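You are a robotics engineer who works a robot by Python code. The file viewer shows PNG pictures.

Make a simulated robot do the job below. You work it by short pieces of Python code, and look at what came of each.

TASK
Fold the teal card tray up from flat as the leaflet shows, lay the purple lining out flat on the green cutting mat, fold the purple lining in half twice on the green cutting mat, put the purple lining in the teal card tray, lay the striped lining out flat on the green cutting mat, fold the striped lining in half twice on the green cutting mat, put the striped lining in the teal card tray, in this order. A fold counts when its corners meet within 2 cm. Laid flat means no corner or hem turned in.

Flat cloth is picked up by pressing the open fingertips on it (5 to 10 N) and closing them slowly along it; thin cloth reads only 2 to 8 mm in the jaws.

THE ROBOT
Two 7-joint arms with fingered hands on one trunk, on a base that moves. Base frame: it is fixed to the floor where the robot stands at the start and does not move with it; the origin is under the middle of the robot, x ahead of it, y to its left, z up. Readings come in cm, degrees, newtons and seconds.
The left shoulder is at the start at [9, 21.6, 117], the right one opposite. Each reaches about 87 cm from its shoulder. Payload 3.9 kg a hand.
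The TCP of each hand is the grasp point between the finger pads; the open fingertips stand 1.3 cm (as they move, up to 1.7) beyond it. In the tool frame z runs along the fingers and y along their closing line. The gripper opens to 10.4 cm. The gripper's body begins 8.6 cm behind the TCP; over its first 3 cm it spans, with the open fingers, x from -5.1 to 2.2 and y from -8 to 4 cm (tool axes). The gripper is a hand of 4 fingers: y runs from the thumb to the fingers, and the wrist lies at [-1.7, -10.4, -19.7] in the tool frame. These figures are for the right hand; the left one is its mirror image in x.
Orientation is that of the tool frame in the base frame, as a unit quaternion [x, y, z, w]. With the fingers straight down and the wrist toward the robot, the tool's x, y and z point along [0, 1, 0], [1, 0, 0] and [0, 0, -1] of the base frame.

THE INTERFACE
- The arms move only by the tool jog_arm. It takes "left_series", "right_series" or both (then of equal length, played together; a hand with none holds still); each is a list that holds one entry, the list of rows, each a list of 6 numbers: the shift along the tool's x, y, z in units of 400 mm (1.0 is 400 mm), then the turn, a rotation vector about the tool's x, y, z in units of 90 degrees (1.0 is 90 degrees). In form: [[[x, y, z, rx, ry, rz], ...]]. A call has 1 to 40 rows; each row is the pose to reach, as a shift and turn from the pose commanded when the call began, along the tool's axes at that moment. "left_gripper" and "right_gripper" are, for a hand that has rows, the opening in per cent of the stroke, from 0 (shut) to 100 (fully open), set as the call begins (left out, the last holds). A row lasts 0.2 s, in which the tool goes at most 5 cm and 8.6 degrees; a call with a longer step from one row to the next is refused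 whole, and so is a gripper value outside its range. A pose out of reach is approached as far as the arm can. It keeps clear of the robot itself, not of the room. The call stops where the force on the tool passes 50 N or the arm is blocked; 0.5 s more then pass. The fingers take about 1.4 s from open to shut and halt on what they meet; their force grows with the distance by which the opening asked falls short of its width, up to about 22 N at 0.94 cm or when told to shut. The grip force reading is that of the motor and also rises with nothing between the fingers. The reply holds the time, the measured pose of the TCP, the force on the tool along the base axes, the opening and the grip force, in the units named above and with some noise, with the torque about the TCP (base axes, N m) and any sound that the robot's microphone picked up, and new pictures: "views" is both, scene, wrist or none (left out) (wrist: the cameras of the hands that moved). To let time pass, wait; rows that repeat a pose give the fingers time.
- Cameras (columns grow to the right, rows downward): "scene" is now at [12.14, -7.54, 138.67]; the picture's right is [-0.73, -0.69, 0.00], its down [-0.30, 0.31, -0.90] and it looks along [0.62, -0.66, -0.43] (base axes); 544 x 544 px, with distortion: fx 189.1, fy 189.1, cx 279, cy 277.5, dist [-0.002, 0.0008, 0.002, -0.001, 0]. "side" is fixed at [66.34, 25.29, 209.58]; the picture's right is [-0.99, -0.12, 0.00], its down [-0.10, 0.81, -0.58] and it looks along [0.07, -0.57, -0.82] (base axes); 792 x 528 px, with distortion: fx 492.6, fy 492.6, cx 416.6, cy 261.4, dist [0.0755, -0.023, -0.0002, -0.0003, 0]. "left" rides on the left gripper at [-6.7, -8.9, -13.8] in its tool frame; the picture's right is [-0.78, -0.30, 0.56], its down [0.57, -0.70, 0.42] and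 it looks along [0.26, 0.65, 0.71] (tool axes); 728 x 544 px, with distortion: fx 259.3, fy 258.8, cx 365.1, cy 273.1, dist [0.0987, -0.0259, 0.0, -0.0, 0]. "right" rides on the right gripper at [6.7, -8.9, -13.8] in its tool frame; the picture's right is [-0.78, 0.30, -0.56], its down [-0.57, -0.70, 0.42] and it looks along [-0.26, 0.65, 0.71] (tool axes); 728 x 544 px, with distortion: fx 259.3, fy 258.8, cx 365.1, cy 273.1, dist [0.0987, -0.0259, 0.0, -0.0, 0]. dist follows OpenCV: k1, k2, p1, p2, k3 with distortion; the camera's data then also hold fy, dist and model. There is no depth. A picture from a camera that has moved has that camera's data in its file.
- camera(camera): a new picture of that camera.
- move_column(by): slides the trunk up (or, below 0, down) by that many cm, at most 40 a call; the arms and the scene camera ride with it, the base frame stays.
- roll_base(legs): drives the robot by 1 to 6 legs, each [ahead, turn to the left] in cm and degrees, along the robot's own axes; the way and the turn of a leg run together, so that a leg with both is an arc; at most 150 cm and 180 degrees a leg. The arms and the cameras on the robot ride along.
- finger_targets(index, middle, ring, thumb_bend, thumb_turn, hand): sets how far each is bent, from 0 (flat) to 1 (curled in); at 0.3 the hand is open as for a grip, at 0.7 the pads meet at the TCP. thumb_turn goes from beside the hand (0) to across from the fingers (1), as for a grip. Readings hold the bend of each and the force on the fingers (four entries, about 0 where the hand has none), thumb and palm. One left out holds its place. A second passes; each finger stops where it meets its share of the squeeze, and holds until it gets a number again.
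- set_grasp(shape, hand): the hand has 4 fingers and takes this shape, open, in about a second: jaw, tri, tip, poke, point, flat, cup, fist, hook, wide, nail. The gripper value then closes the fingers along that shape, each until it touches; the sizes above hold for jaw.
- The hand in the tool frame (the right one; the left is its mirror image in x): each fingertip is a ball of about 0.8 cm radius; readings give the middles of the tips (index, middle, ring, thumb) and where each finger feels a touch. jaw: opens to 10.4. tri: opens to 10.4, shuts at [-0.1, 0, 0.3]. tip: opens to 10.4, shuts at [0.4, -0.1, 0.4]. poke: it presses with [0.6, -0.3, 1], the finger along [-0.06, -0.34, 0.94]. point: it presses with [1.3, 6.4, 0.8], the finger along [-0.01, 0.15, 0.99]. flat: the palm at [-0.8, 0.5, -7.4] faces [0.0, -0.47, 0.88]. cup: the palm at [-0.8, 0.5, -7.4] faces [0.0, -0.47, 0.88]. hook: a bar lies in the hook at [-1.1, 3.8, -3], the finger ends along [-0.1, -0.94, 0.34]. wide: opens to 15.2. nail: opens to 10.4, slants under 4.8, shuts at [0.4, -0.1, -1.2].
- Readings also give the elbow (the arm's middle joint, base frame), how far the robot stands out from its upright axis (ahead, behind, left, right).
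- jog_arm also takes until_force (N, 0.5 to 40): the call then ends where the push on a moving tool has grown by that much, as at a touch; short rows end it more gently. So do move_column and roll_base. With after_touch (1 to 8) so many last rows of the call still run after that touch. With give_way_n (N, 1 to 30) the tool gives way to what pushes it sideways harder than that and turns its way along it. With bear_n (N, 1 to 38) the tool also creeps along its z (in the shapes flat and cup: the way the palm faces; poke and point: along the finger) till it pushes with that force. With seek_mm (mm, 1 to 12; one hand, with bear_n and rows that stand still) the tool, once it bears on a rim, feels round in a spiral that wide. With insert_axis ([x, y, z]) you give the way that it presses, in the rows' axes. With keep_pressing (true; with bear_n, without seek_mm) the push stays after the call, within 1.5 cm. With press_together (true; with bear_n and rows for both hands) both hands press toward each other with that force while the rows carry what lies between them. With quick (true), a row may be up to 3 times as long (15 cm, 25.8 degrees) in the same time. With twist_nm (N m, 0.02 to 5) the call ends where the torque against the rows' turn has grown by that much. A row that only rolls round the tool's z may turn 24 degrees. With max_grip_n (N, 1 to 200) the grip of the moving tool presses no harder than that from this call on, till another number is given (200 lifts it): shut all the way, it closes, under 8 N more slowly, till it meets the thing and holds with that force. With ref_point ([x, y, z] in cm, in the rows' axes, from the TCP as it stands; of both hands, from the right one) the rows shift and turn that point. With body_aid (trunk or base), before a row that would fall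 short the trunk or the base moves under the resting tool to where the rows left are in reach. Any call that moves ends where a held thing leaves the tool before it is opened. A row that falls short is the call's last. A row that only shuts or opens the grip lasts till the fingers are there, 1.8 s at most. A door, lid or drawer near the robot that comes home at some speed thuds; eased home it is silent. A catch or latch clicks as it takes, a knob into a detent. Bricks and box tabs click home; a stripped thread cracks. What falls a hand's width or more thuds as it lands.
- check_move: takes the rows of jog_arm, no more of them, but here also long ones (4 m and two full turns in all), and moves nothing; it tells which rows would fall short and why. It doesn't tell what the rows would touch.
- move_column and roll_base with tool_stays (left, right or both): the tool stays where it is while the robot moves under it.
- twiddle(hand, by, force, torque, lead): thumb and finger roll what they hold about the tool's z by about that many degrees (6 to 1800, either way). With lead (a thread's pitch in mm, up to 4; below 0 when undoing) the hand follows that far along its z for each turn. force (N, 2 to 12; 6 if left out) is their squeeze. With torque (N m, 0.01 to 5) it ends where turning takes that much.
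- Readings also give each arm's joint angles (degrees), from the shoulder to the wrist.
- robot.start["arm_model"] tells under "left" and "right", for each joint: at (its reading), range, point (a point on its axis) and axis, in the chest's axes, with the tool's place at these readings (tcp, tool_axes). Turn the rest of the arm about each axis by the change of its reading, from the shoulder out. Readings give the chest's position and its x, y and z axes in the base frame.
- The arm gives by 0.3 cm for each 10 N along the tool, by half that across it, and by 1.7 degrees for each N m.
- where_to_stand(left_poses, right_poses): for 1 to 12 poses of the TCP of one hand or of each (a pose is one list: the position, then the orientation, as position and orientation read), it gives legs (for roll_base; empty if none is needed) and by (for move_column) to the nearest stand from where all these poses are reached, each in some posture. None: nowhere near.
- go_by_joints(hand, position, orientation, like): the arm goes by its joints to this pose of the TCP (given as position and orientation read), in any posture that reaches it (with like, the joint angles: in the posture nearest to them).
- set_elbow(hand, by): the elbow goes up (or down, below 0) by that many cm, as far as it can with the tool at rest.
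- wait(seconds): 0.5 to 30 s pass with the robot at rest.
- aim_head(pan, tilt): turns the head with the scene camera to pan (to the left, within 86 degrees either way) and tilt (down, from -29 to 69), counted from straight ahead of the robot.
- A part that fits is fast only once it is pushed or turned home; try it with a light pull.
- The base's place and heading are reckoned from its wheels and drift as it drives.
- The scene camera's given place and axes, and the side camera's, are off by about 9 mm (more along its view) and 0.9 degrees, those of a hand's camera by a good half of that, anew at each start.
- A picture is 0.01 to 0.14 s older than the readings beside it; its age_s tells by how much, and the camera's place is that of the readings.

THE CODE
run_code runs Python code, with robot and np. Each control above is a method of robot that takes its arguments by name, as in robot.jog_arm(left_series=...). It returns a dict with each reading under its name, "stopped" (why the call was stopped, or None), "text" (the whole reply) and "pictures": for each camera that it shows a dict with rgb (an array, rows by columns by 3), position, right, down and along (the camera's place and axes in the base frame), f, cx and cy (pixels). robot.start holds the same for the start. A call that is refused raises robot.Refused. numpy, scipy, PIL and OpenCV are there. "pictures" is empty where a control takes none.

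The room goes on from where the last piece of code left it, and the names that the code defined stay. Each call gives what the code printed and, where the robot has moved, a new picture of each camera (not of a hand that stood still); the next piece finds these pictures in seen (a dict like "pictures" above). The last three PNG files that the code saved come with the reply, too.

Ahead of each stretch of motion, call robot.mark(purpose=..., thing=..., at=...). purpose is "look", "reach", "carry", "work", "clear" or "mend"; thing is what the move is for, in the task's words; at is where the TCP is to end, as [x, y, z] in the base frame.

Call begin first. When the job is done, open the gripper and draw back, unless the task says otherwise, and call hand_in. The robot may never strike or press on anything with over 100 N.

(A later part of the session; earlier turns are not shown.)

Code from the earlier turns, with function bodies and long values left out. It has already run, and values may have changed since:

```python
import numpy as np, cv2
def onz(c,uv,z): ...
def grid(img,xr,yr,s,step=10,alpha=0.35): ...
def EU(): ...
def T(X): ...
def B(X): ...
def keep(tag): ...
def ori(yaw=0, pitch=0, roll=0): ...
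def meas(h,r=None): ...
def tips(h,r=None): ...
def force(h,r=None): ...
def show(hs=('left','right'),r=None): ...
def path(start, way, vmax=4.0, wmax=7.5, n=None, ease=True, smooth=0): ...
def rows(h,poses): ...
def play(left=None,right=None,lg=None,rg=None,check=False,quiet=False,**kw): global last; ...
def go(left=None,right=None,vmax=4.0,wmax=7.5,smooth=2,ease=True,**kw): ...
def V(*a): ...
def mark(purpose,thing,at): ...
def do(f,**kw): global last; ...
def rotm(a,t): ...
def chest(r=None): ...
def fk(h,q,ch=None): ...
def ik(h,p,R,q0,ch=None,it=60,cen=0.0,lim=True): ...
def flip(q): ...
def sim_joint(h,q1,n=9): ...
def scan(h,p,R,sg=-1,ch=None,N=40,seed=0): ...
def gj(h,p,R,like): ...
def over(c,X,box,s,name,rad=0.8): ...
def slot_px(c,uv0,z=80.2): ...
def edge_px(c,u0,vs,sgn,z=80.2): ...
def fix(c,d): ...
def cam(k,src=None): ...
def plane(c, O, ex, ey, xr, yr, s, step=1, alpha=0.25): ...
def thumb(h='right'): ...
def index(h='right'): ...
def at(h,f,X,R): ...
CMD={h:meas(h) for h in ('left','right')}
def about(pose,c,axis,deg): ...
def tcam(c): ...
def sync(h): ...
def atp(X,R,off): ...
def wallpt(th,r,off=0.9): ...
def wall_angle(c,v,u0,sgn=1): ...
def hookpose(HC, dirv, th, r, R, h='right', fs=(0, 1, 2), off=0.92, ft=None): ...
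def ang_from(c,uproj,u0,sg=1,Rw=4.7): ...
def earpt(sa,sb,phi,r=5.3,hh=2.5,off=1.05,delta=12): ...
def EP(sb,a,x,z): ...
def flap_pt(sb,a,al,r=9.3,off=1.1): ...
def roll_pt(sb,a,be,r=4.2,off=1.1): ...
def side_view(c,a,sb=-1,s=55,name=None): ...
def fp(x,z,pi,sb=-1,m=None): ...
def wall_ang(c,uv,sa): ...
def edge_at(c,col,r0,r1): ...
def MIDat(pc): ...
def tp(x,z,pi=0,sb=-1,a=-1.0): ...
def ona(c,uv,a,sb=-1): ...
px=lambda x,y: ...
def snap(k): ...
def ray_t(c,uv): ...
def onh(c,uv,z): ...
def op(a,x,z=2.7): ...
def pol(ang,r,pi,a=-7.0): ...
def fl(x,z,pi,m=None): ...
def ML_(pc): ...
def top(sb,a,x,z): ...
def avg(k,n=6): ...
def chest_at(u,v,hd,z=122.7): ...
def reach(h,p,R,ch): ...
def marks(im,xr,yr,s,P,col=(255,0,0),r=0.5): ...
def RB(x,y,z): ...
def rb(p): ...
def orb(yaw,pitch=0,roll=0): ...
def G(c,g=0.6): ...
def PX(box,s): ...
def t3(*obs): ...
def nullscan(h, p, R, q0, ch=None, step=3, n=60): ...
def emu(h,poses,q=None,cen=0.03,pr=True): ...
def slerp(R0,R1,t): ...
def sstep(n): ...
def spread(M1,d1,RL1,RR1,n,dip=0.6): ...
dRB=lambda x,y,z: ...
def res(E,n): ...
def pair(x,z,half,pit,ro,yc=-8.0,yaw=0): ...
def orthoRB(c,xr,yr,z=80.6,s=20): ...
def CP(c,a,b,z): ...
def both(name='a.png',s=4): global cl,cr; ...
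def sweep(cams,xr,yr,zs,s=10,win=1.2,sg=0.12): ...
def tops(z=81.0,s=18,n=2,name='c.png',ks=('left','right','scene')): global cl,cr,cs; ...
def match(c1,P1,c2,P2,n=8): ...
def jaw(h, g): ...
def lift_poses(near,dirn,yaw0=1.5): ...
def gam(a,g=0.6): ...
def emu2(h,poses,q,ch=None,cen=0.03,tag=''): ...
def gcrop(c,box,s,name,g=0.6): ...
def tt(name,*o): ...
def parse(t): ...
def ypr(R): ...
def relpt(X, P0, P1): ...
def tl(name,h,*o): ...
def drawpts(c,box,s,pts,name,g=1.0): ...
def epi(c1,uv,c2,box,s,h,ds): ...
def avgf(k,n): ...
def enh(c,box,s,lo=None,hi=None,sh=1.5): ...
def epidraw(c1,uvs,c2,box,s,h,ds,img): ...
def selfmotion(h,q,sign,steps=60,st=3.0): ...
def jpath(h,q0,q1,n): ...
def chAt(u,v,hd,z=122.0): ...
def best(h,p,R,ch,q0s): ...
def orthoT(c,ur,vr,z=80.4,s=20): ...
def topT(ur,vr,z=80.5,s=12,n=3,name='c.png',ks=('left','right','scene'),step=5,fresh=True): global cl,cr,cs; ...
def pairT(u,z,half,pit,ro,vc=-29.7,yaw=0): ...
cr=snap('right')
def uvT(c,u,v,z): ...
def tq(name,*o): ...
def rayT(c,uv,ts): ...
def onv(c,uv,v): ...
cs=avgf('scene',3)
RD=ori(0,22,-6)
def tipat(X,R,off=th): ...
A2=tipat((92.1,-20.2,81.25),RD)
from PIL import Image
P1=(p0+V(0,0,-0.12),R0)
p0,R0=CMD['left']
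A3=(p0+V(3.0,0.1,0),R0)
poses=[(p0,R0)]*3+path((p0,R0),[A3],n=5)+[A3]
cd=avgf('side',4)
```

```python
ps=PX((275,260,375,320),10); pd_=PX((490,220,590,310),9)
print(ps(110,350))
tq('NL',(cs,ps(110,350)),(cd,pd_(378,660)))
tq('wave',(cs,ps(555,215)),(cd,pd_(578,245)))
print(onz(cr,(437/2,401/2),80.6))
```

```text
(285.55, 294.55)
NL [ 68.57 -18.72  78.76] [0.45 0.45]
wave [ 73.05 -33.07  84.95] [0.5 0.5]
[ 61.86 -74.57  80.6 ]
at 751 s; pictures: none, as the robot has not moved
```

```python
p0,R0=CMD['left']; pr,Rr=CMD['right']
WL=[(p0+V(-0.8,0,2.2),R0),(V(86,-20.2,87),ori(0,28,-7)),(V(73,-20.1,87),ori(0,42,-8)),(V(65.8,-20.1,83.5),ori(0,54,-8))]
WR=[(pr,Rr),(pr,Rr),(V(71.5,-39.5,82.4),ori(0,45,10)),(V(70.3,-39.7,81.6),ori(0,50,9))]
pl=path((p0,R0),WL,vmax=3.5,smooth=2)
n=len(pl); print(n)
prr=[(pr,Rr)]*3+path((pr,Rr),WR[2:],n=n-3,smooth=2)
print(len(prr))
r=play(left=pl,right=prr,check=True)
print(r['text'] if r else None)
```

```text
12
12
every row is in reach
left fingertips at the last pose, as now bent (base frame): [[37.6, -59.0, 84.4], [39.0, -57.7, 84.4], [40.3, -56.1, 84.5], [37.0, -57.4, 82.3]]
right fingertips at the last pose, as now bent (base frame): [[29.3, -75.3, 81.7], [28.4, -76.8, 81.6], [26.8, -78.0, 81.5], [28.2, -75.5, 80.7]]
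every row is in reach
left fingertips at the last pose, as now bent (base frame): [[37.6, -59.0, 84.4], [39.0, -57.7, 84.4], [40.3, -56.1, 84.5], [37.0, -57.4, 82.3]]
right fingertips at the last pose, as now bent (base frame): [[29.3, -75.3, 81.7], [28.4, -76.8, 81.6], [26.8, -78.0, 81.5], [28.2, -75.5, 80.7]]
at 751 s; pictures: scene, side
```

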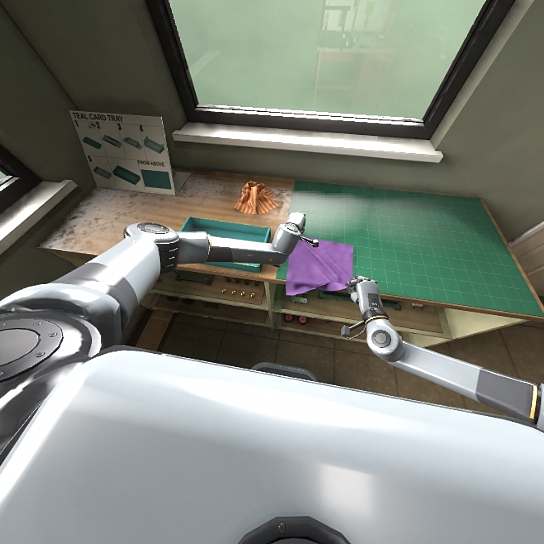

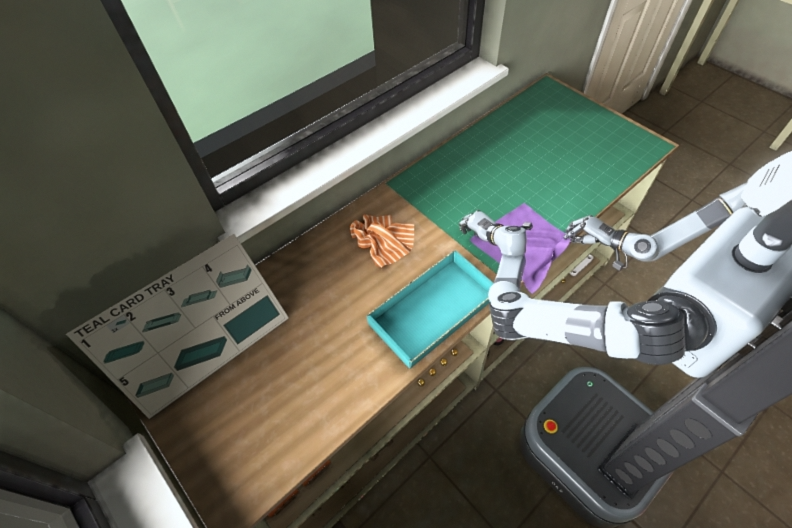

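```python
print([np.round(p[0],1).tolist() for p in pl[:4]])
mark('reach','purple lining',V(70.1,-20.2,80.3))
r=play(left=pl,right=prr)
cl=snap('left'); cr=snap('right'); cs=avgf('scene',2); cd=avgf('side',2)
gcrop(cs,(265,225,385,325),9,'a.png',0.8)
```

```text
[[95.1, -20.3, 83.3], [93.4, -20.3, 84.4], [90.9, -20.2, 85.5], [87.8, -20.2, 86.3]]
t 753.8 stopped None ["left joints allow a turn about the tool's z of: [180.0, -110.0]", "right joints allow a turn about the tool's z of: [160.0, -320.0]", 'stops so far: 3, the hardest at 71 N']
  left p [ 65.74 -19.99  83.6 ] ypr [ 0.5 53.8 -8. ] F [-0.4  0.3 -0.4] open 1.07 grip 0.0 ff [0.0, 0.1, 0.0, 0.0, 0.0, 0.0] elb [ 50.  14. 102.] q [  33   38 -108  103  -65  -97  127]
  right p [ 70.3  -39.59  81.61] ypr [ 0.2 49.9  8.9] F [-0.1 -0.1  0. ] open 0.0 grip 8.8 ff [0.1, 0.1, 0.0, 0.1, 0.0, 0.1] elb [ 37. -69. 107.] q [  7  63 -74 105 -84 -64 143]
at 754 s; pictures: scene, right, left, side, a.png
```

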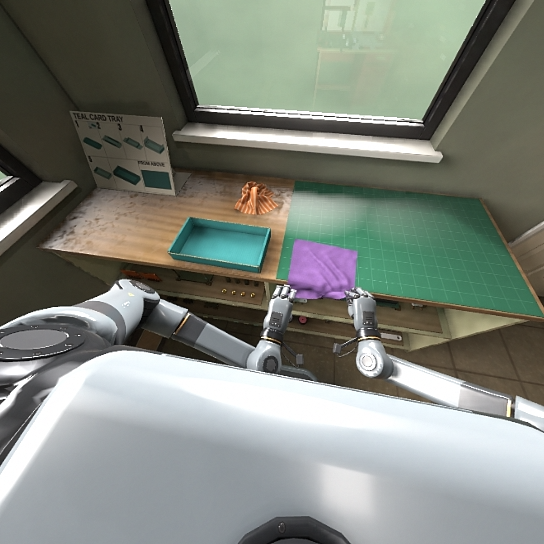

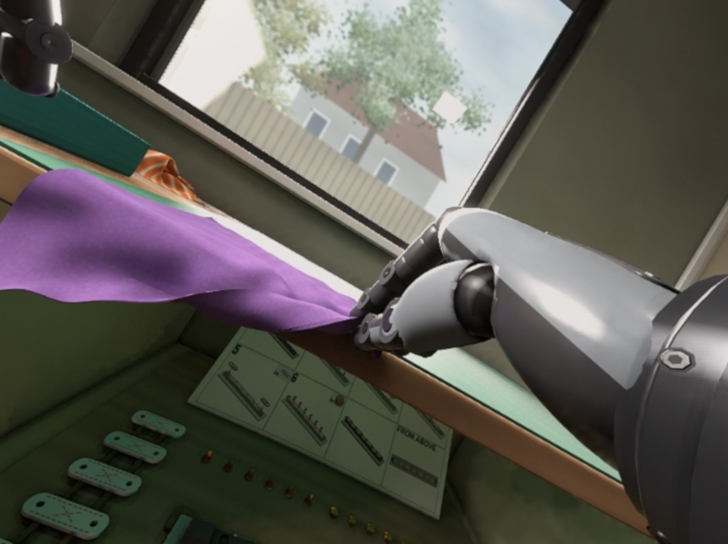

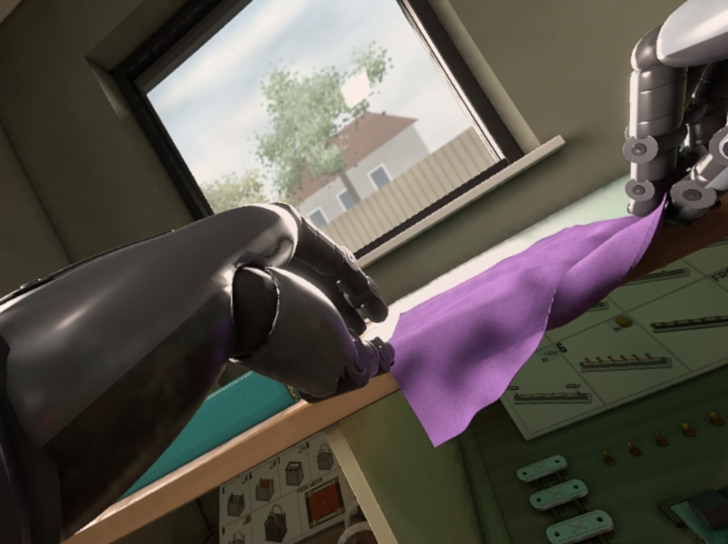

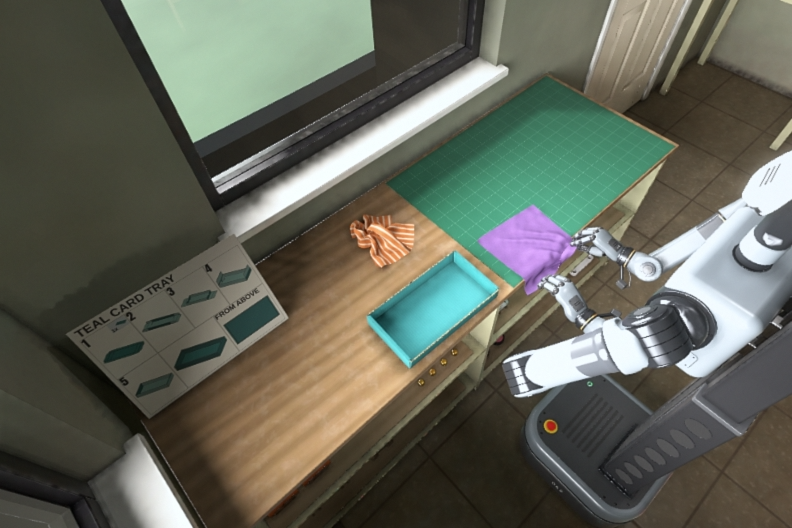

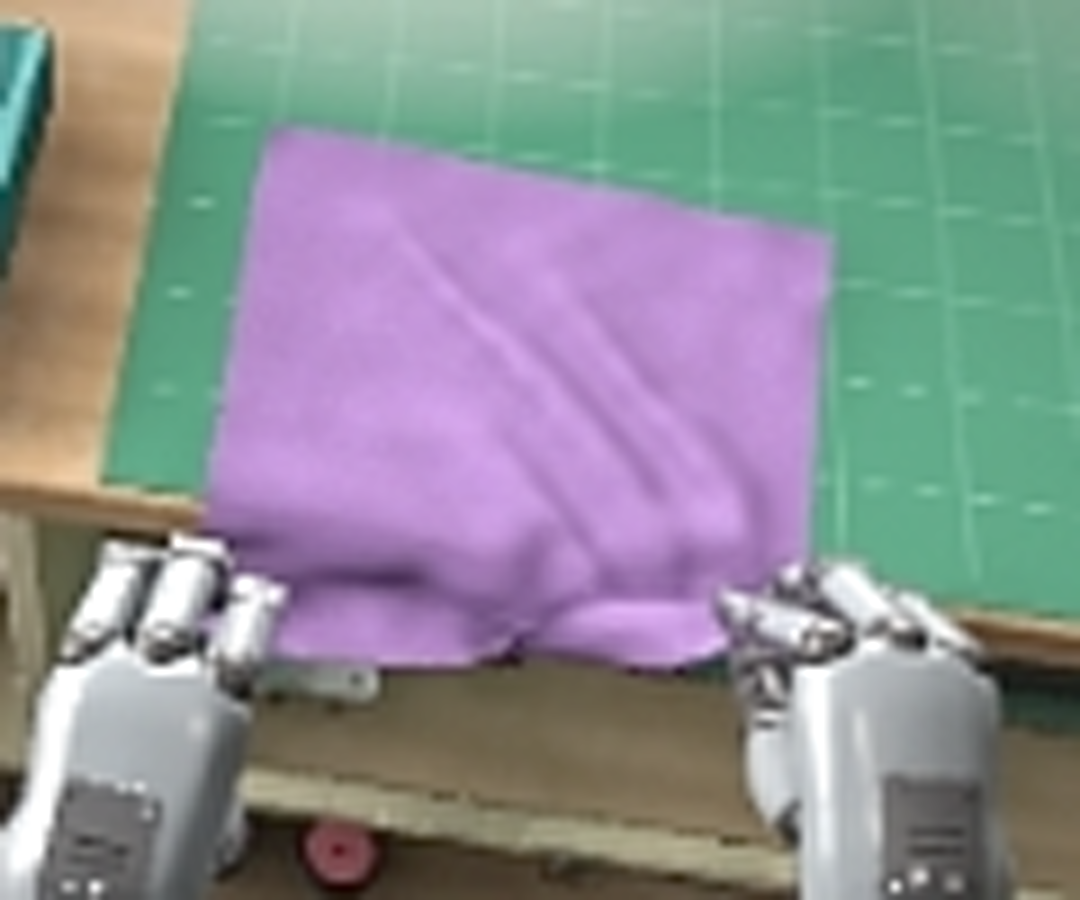

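```python
gcrop(cd,(490,220,590,310),9,'b.png',0.8)
gcrop(cl,(340,260,600,470),4,'a.png',0.7)
topT((60,105),(-55,-5),z=80.5,s=12,name='c.png',ks=('scene',),fresh=False)
```

```text
at 754 s; pictures: b.png, a.png, c.png
```

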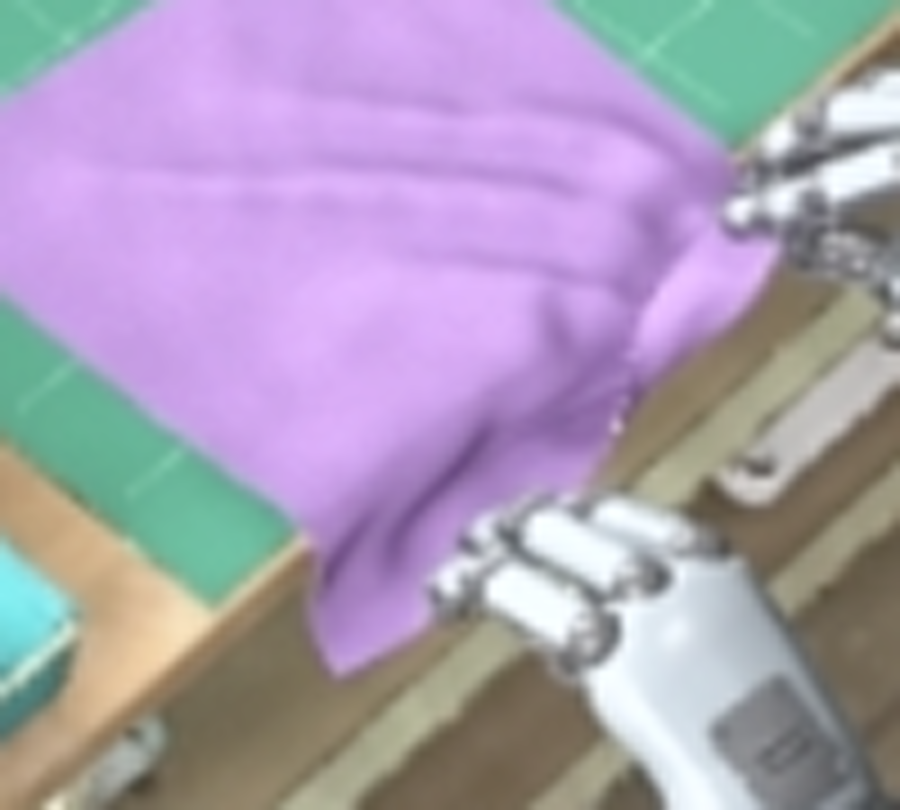

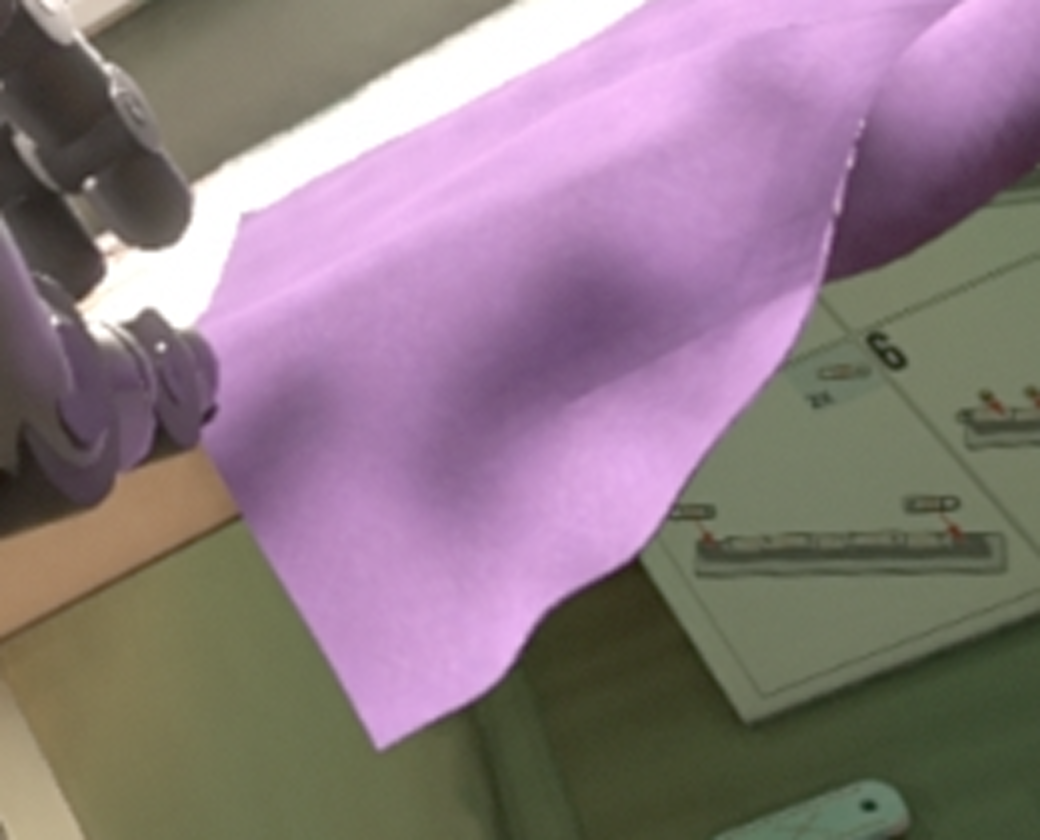

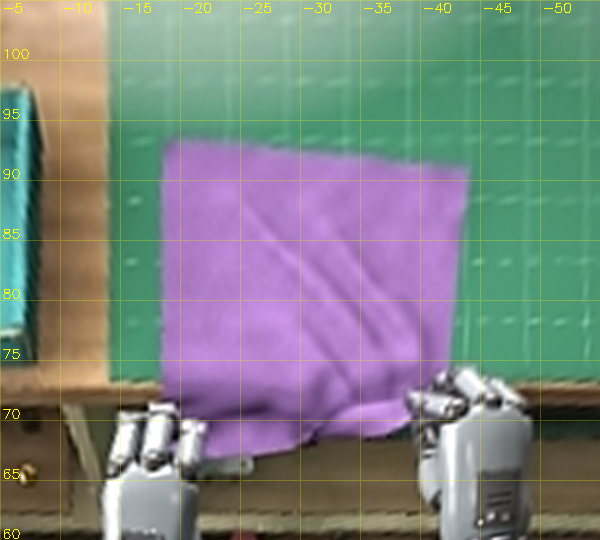

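```python
pl_=PX((340,260,600,470),4)
tq('NL',(cl,pl_(380,750)),(cd,pd_(340,678)))
tq('FL',(cl,pl_(243,213)),(cs,PX((265,225,385,325),9)(272,125)))
gcrop(cl,(590,110,728,290),6,'a.png',0.6)
gcrop(cr,(300,260,450,390),7,'b.png',0.5)
gcrop(cd,(545,215,615,265),14,'c.png',0.9)
print(tips('right'))
```

```text
NL [ 70.23 -19.52  74.32] [0.61 0.61]
FL [ 93.13 -18.83  80.74] [0.05 0.05]
[[ 70.81 -38.8   81.69]
 [ 71.28 -40.57  81.49]
 [ 70.73 -42.45  81.42]
 [ 70.1  -39.71  80.57]]
at 754 s; pictures: a.png, b.png, c.png
```

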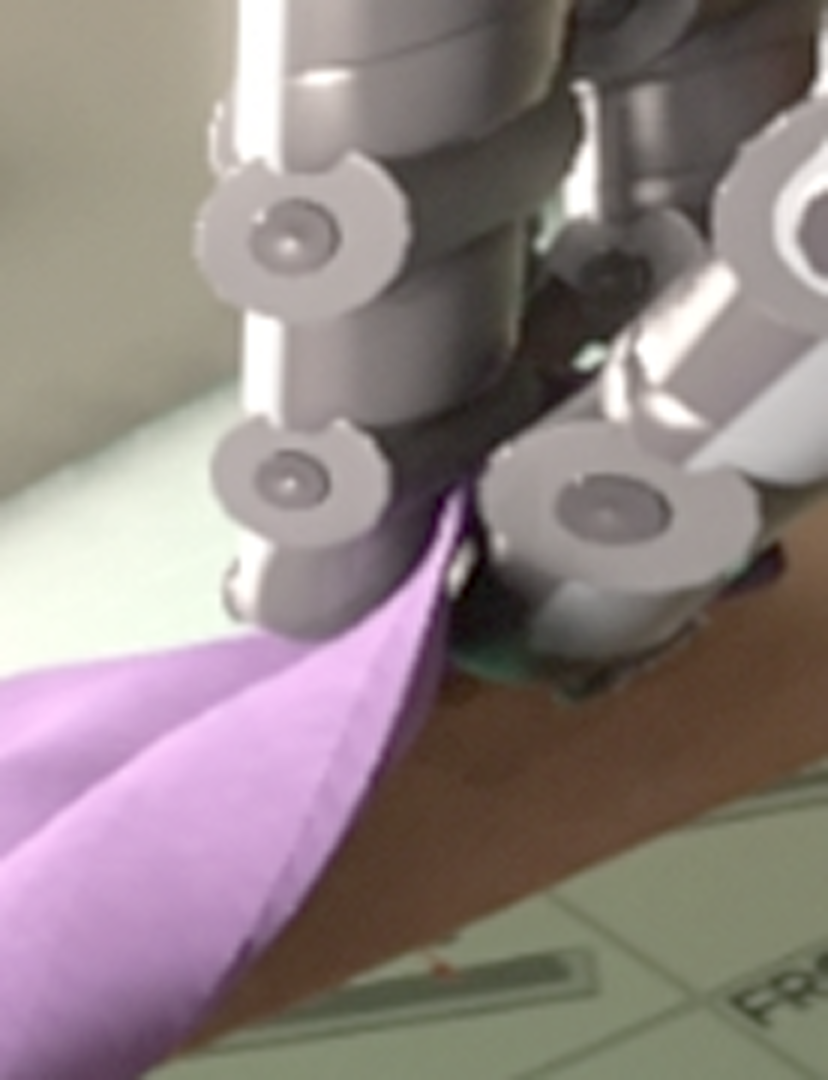

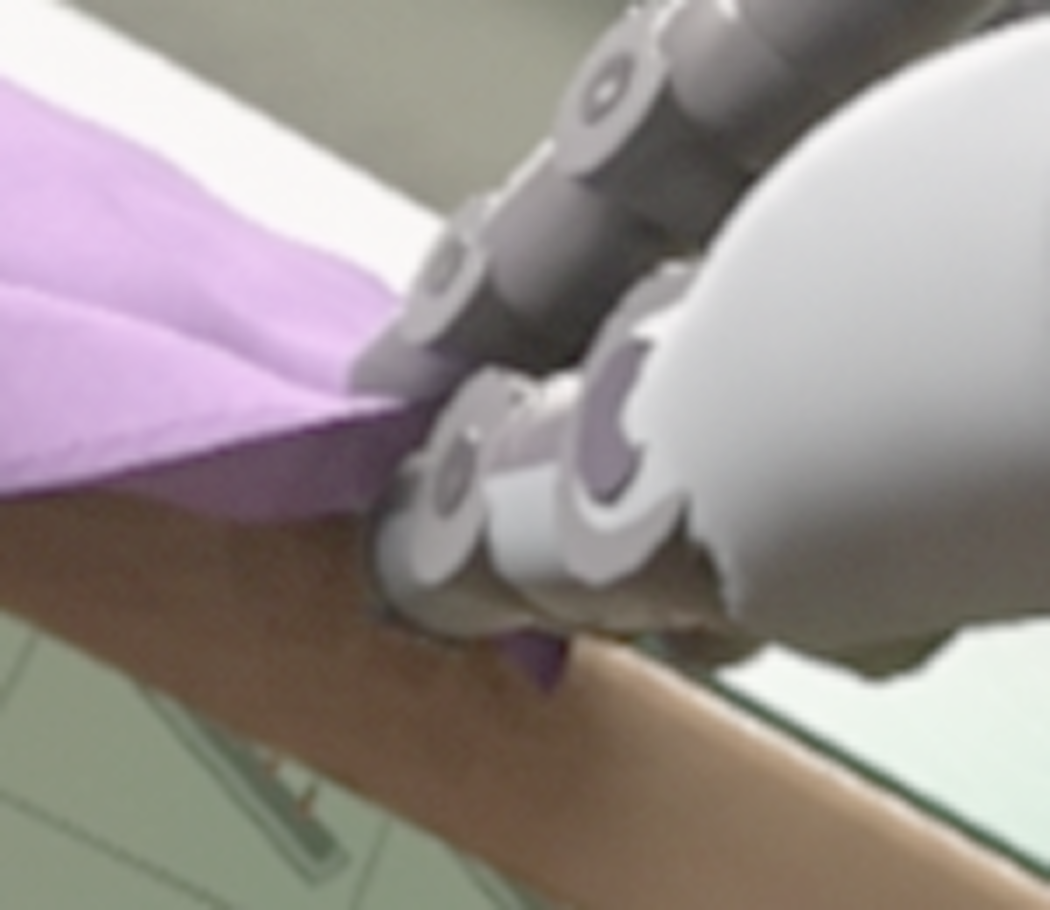

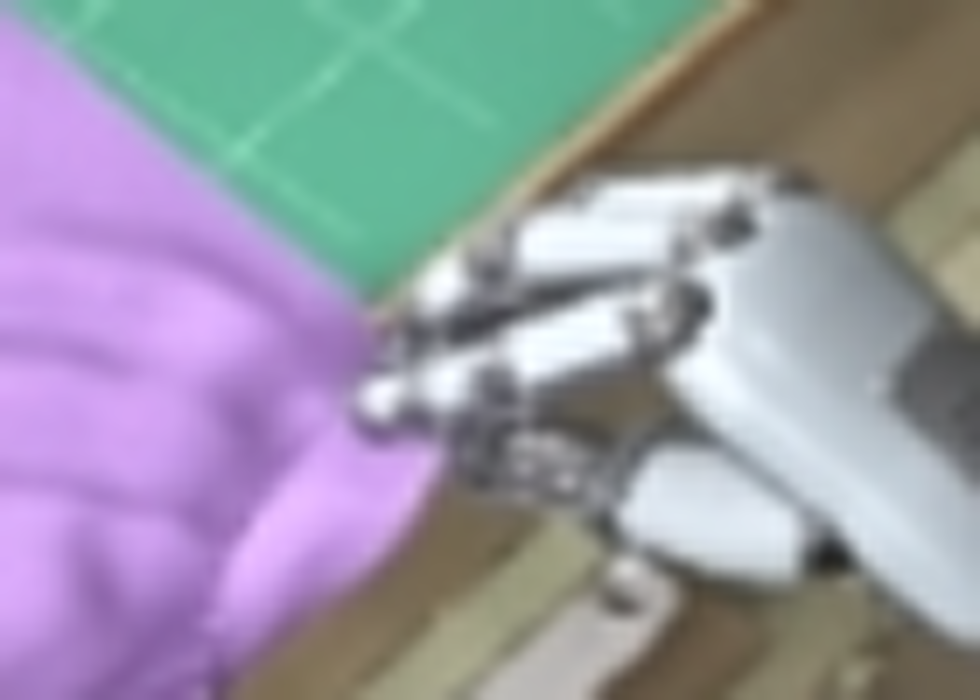

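```python
a=PX((590,110,728,290),6)(783,565); b=PX((300,260,450,390),7)(548,692)
tq('NRtip',(cl,a),(cr,b))
tl('NRtip','right',(cl,a),(cr,b))
a2=PX((590,110,728,290),6)(465,480); b2=PX((300,260,450,390),7)(410,402)
tq('hem in',(cl,a2),(cr,b2))
print(meas('right'))
```

```text
NRtip [ 70.67 -41.53  79.97] [0.02 0.02]
NRtip RB [ 43.17 -19.3   79.97] tool [-2.12 -1.02  1.03] [0.02 0.02]
hem in [ 68.74 -38.44  82.25] [0.21 0.21]
(array([ 70.3 , -39.59,  81.61]), array([[-0.12,  0.64,  0.76],
       [ 0.99, -0.  ,  0.15],
       [ 0.1 ,  0.77, -0.64]]))
at 754 s; pictures: none, as the robot has not moved
```

```python
cl=avgf('left',3); cr=avgf('right',3)
gcrop(cl,(620,140,728,250),9,'a.png',0.35)
gcrop(cr,(320,280,440,380),9,'b.png',0.35)
gcrop(cr,(130,190,400,350),5,'c.png',0.6)
show()
```

```text
t 753.8 stopped None ["left joints allow a turn about the tool's z of: [180.0, -110.0]", "right joints allow a turn about the tool's z of: [160.0, -320.0]", 'stops so far: 3, the hardest at 71 N']
  left p [ 65.74 -19.99  83.6 ] ypr [ 0.5 53.8 -8. ] F [-0.4  0.3 -0.4] open 1.07 grip 0.0 ff [0.0, 0.1, 0.0, 0.0, 0.0, 0.0] elb [ 50.  14. 102.] q [  33   38 -108  103  -65  -97  127]
  right p [ 70.3  -39.59  81.61] ypr [ 0.2 49.9  8.9] F [-0.1 -0.1  0. ] open 0.0 grip 8.8 ff [0.1, 0.1, 0.0, 0.1, 0.0, 0.1] elb [ 37. -69. 107.] q [  7  63 -74 105 -84 -64 143]
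at 754 s; pictures: a.png, b.png, c.png
```

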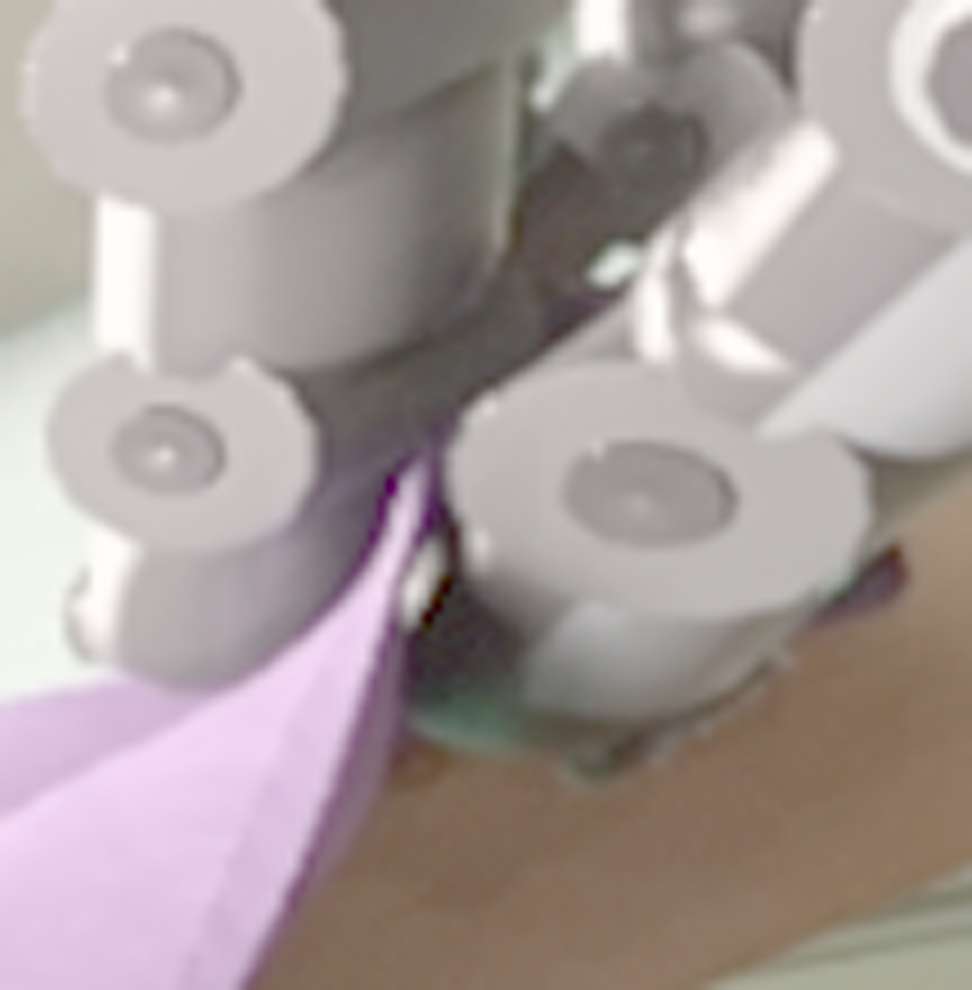

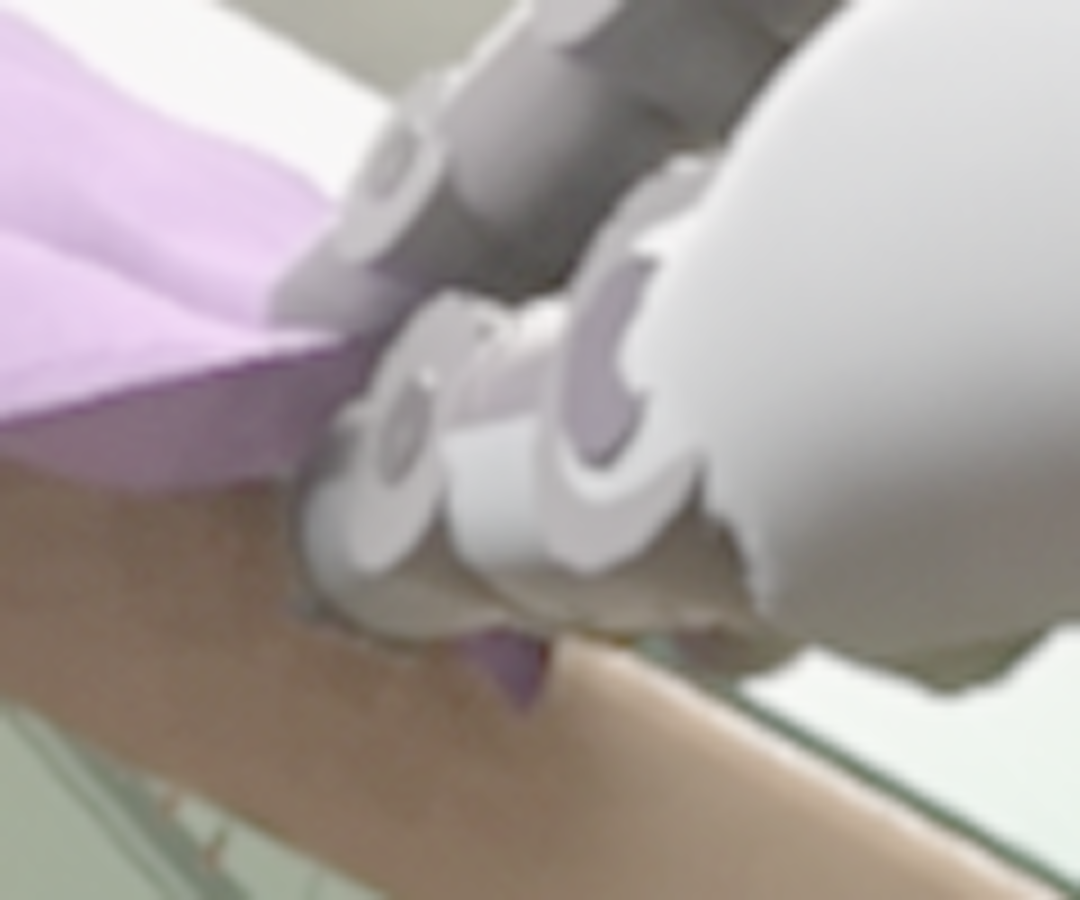

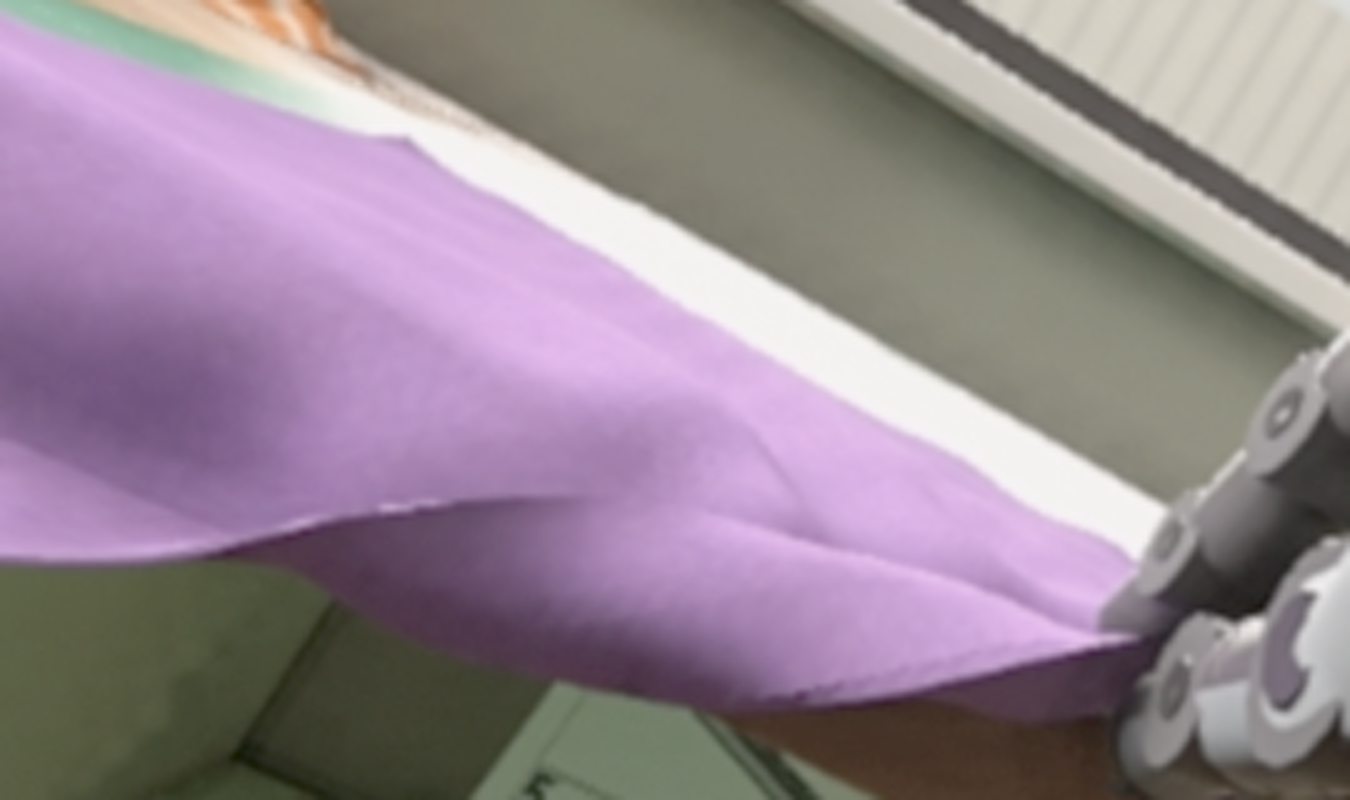

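```python
A1=tipat(V(89.3,-22.8,81.4),RD)
mark('mend','purple lining',A1[0])
r=go(left=[(V(70,-20.5,87),ori(0,46,-8)),(V(84,-22.3,86.5),ori(0,27,-6)),(A1[0]+V(0,0,1.5),RD),A1],vmax=3.8)
r=play(left=[CMD['left']]*4,bear_n=3.5,keep_pressing=True)
print(tips('left'))
```

```text
t 756.3 stopped None ["left joints allow a turn about the tool's z of: [170.0, -120.0]", 'stops so far: 3, the hardest at 71 N']
  left p [ 90.59 -22.81  82.33] ypr [ 0.3 21.8 -5.8] F [-0.5 -0.2  0.8] open 1.07 grip 0.2 ff [0.0, 0.0, 0.1, 0.0, 0.0, 0.0] elb [ 59.  10. 108.] q [ 52  34 -88  87  -9 -58 110]
t 757.4 stopped None ["left joints allow a turn about the tool's z of: [170.0, -120.0]", 'stops so far: 3, the hardest at 71 N']
  left p [ 90.61 -22.75  82.06] ypr [ 0.2 22.  -5.7] F [-0.1  1.5  2.9] open 1.08 grip 0.0 ff [0.1, 0.0, 0.1, 0.0, 2.1, 0.1] elb [ 59.  10. 108.] q [ 52  34 -88  86 -10 -57 110]
[[ 91.86 -23.52  82.17]
 [ 91.96 -21.73  82.17]
 [ 91.86 -19.66  82.28]
 [ 89.48 -22.81  81.27]]
at 757 s; pictures: scene, left, side
```

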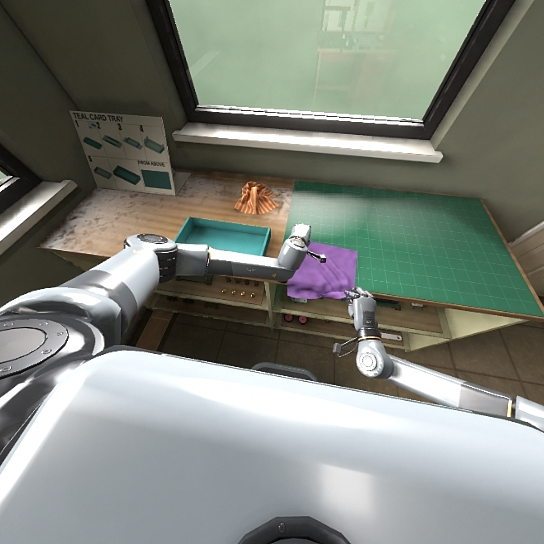

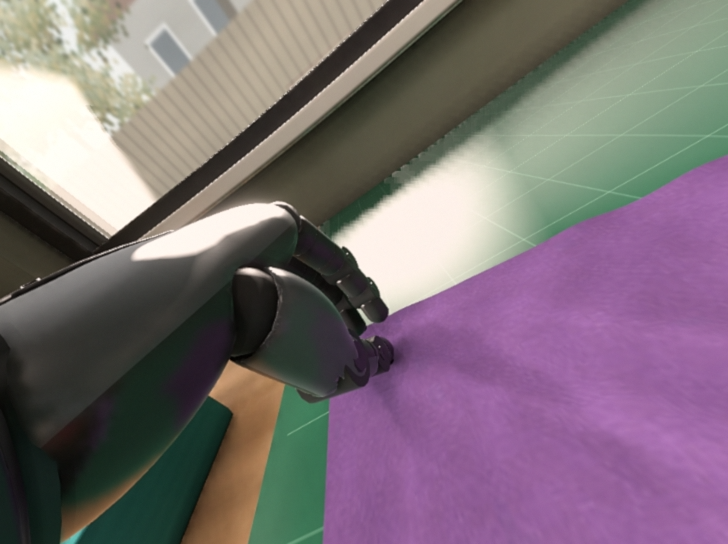

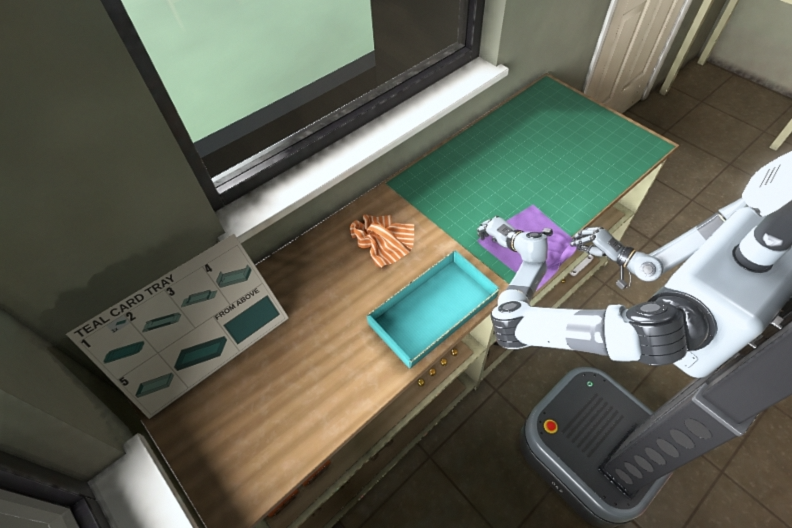

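```python
pr,Rr=CMD['right']
mark('mend','purple lining',V(65.5,-40.3,85))
poses=[(pr,Rr)]*2+path((pr,Rr),[(pr+V(-2.5,-0.3,0.6),Rr),(V(65.3,-40.3,85),ori(0,47,9))],n=6,smooth=1)
r=play(right=poses,rg=35)
cs=avgf('scene',2); gcrop(cs,(265,225,385,325),9,'a.png',0.8)
```

```text
t 760.5 stopped None ["right joints allow a turn about the tool's z of: [160.0, -100.0]", 'stops so far: 3, the hardest at 71 N']
  right p [ 65.13 -40.18  85.15] ypr [ 0.3 47.4  8.8] F [ 0.3 -0.2  0. ] open 3.61 grip 0.0 ff [0.0, 0.1, 0.0, 0.0, 0.0, 0.1] elb [ 36. -71. 111.] q [  2  72 -76 118 -82 -67 139]
at 761 s; pictures: scene, right, side, a.png
```

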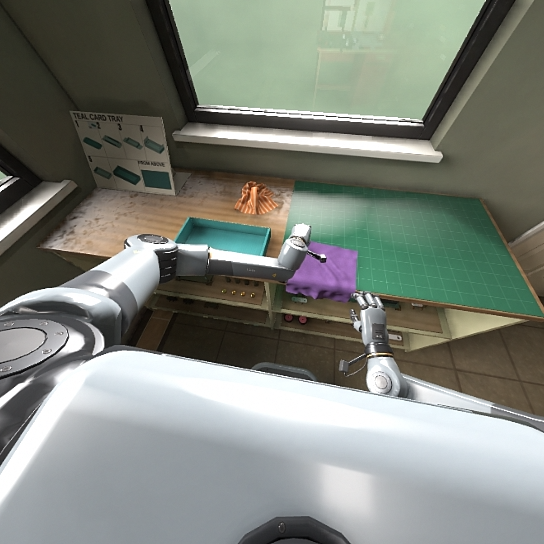

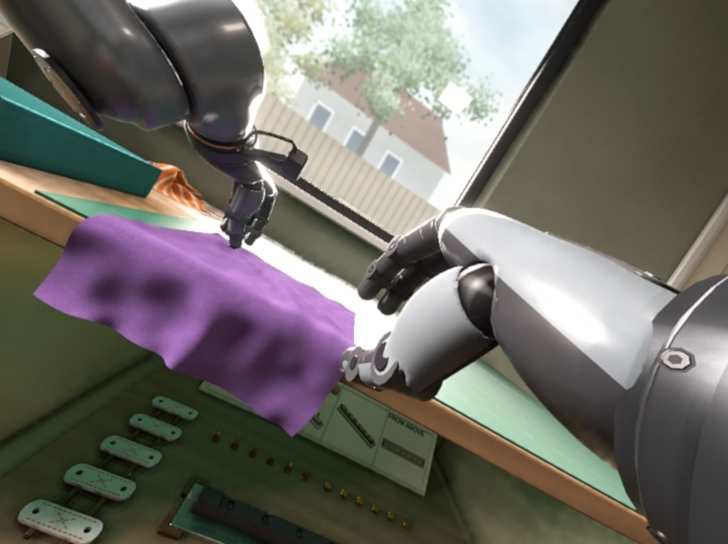

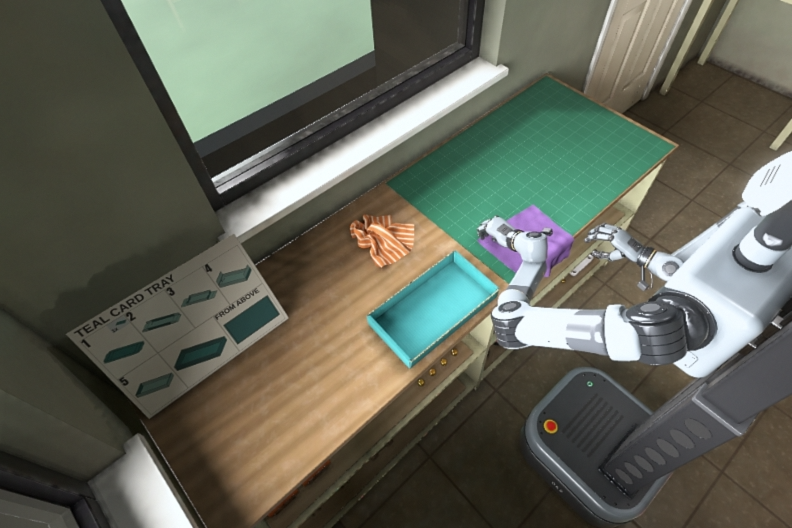

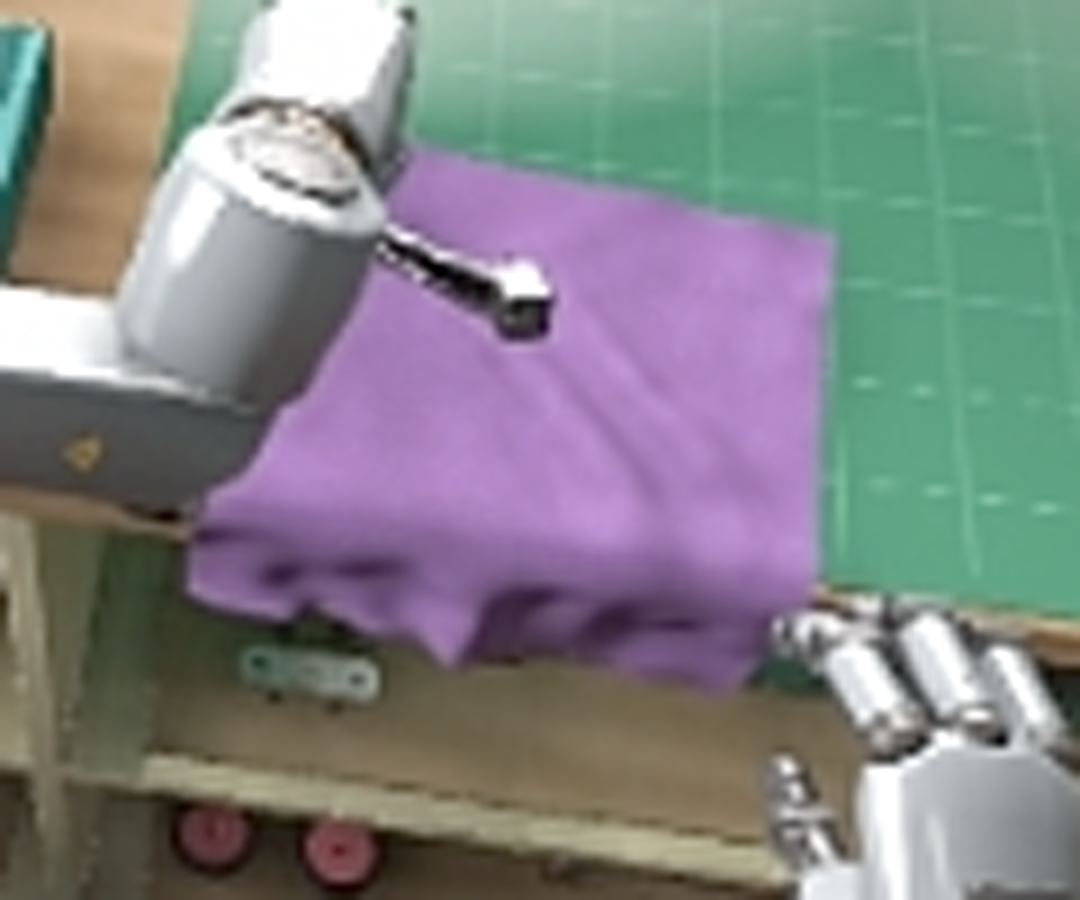

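```python
RDR=ori(0,22,12)
B1=tipat(V(86.6,-40.6,81.4),RDR)
mark('reach','purple lining',B1[0])
WR=[(V(70,-40.5,88),ori(0,42,10)),(V(82,-40.6,86.5),ori(0,27,12)),(B1[0]+V(0,0,1.5),RDR),B1]
pr=path(CMD['right'],WR,vmax=3.8,smooth=2)
r=play(right=pr,rg=9,check=True)
if 'every row' in r['text']:
    r=play(right=pr,rg=9)
    print(tips('right'))
```

```text
every row is in reach
right fingertips at the last pose, as now bent (base frame): [[43.6, -88.3, 83.1], [42.4, -89.9, 82.7], [41.1, -91.6, 82.6], [39.3, -85.9, 81.0]]
t 763.5 stopped None ["right joints allow a turn about the tool's z of: [180.0, -330.0]", 'stops so far: 3, the hardest at 71 N']
  right p [ 87.62 -40.68  82.48] ypr [ 0.2 22.1 11.9] F [ 0.1 -0.3 -0.2] open 0.93 grip 0.1 ff [0.0, 0.0, 0.0, 0.0, 0.0, 0.0] elb [ 48. -68. 110.] q [ 32  62 -72  98 -25 -32 116]
[[ 88.93 -39.75  82.78]
 [ 89.05 -41.62  82.34]
 [ 89.1  -43.69  82.27]
 [ 86.53 -40.66  81.65]]
at 764 s; pictures: scene, right, side
```

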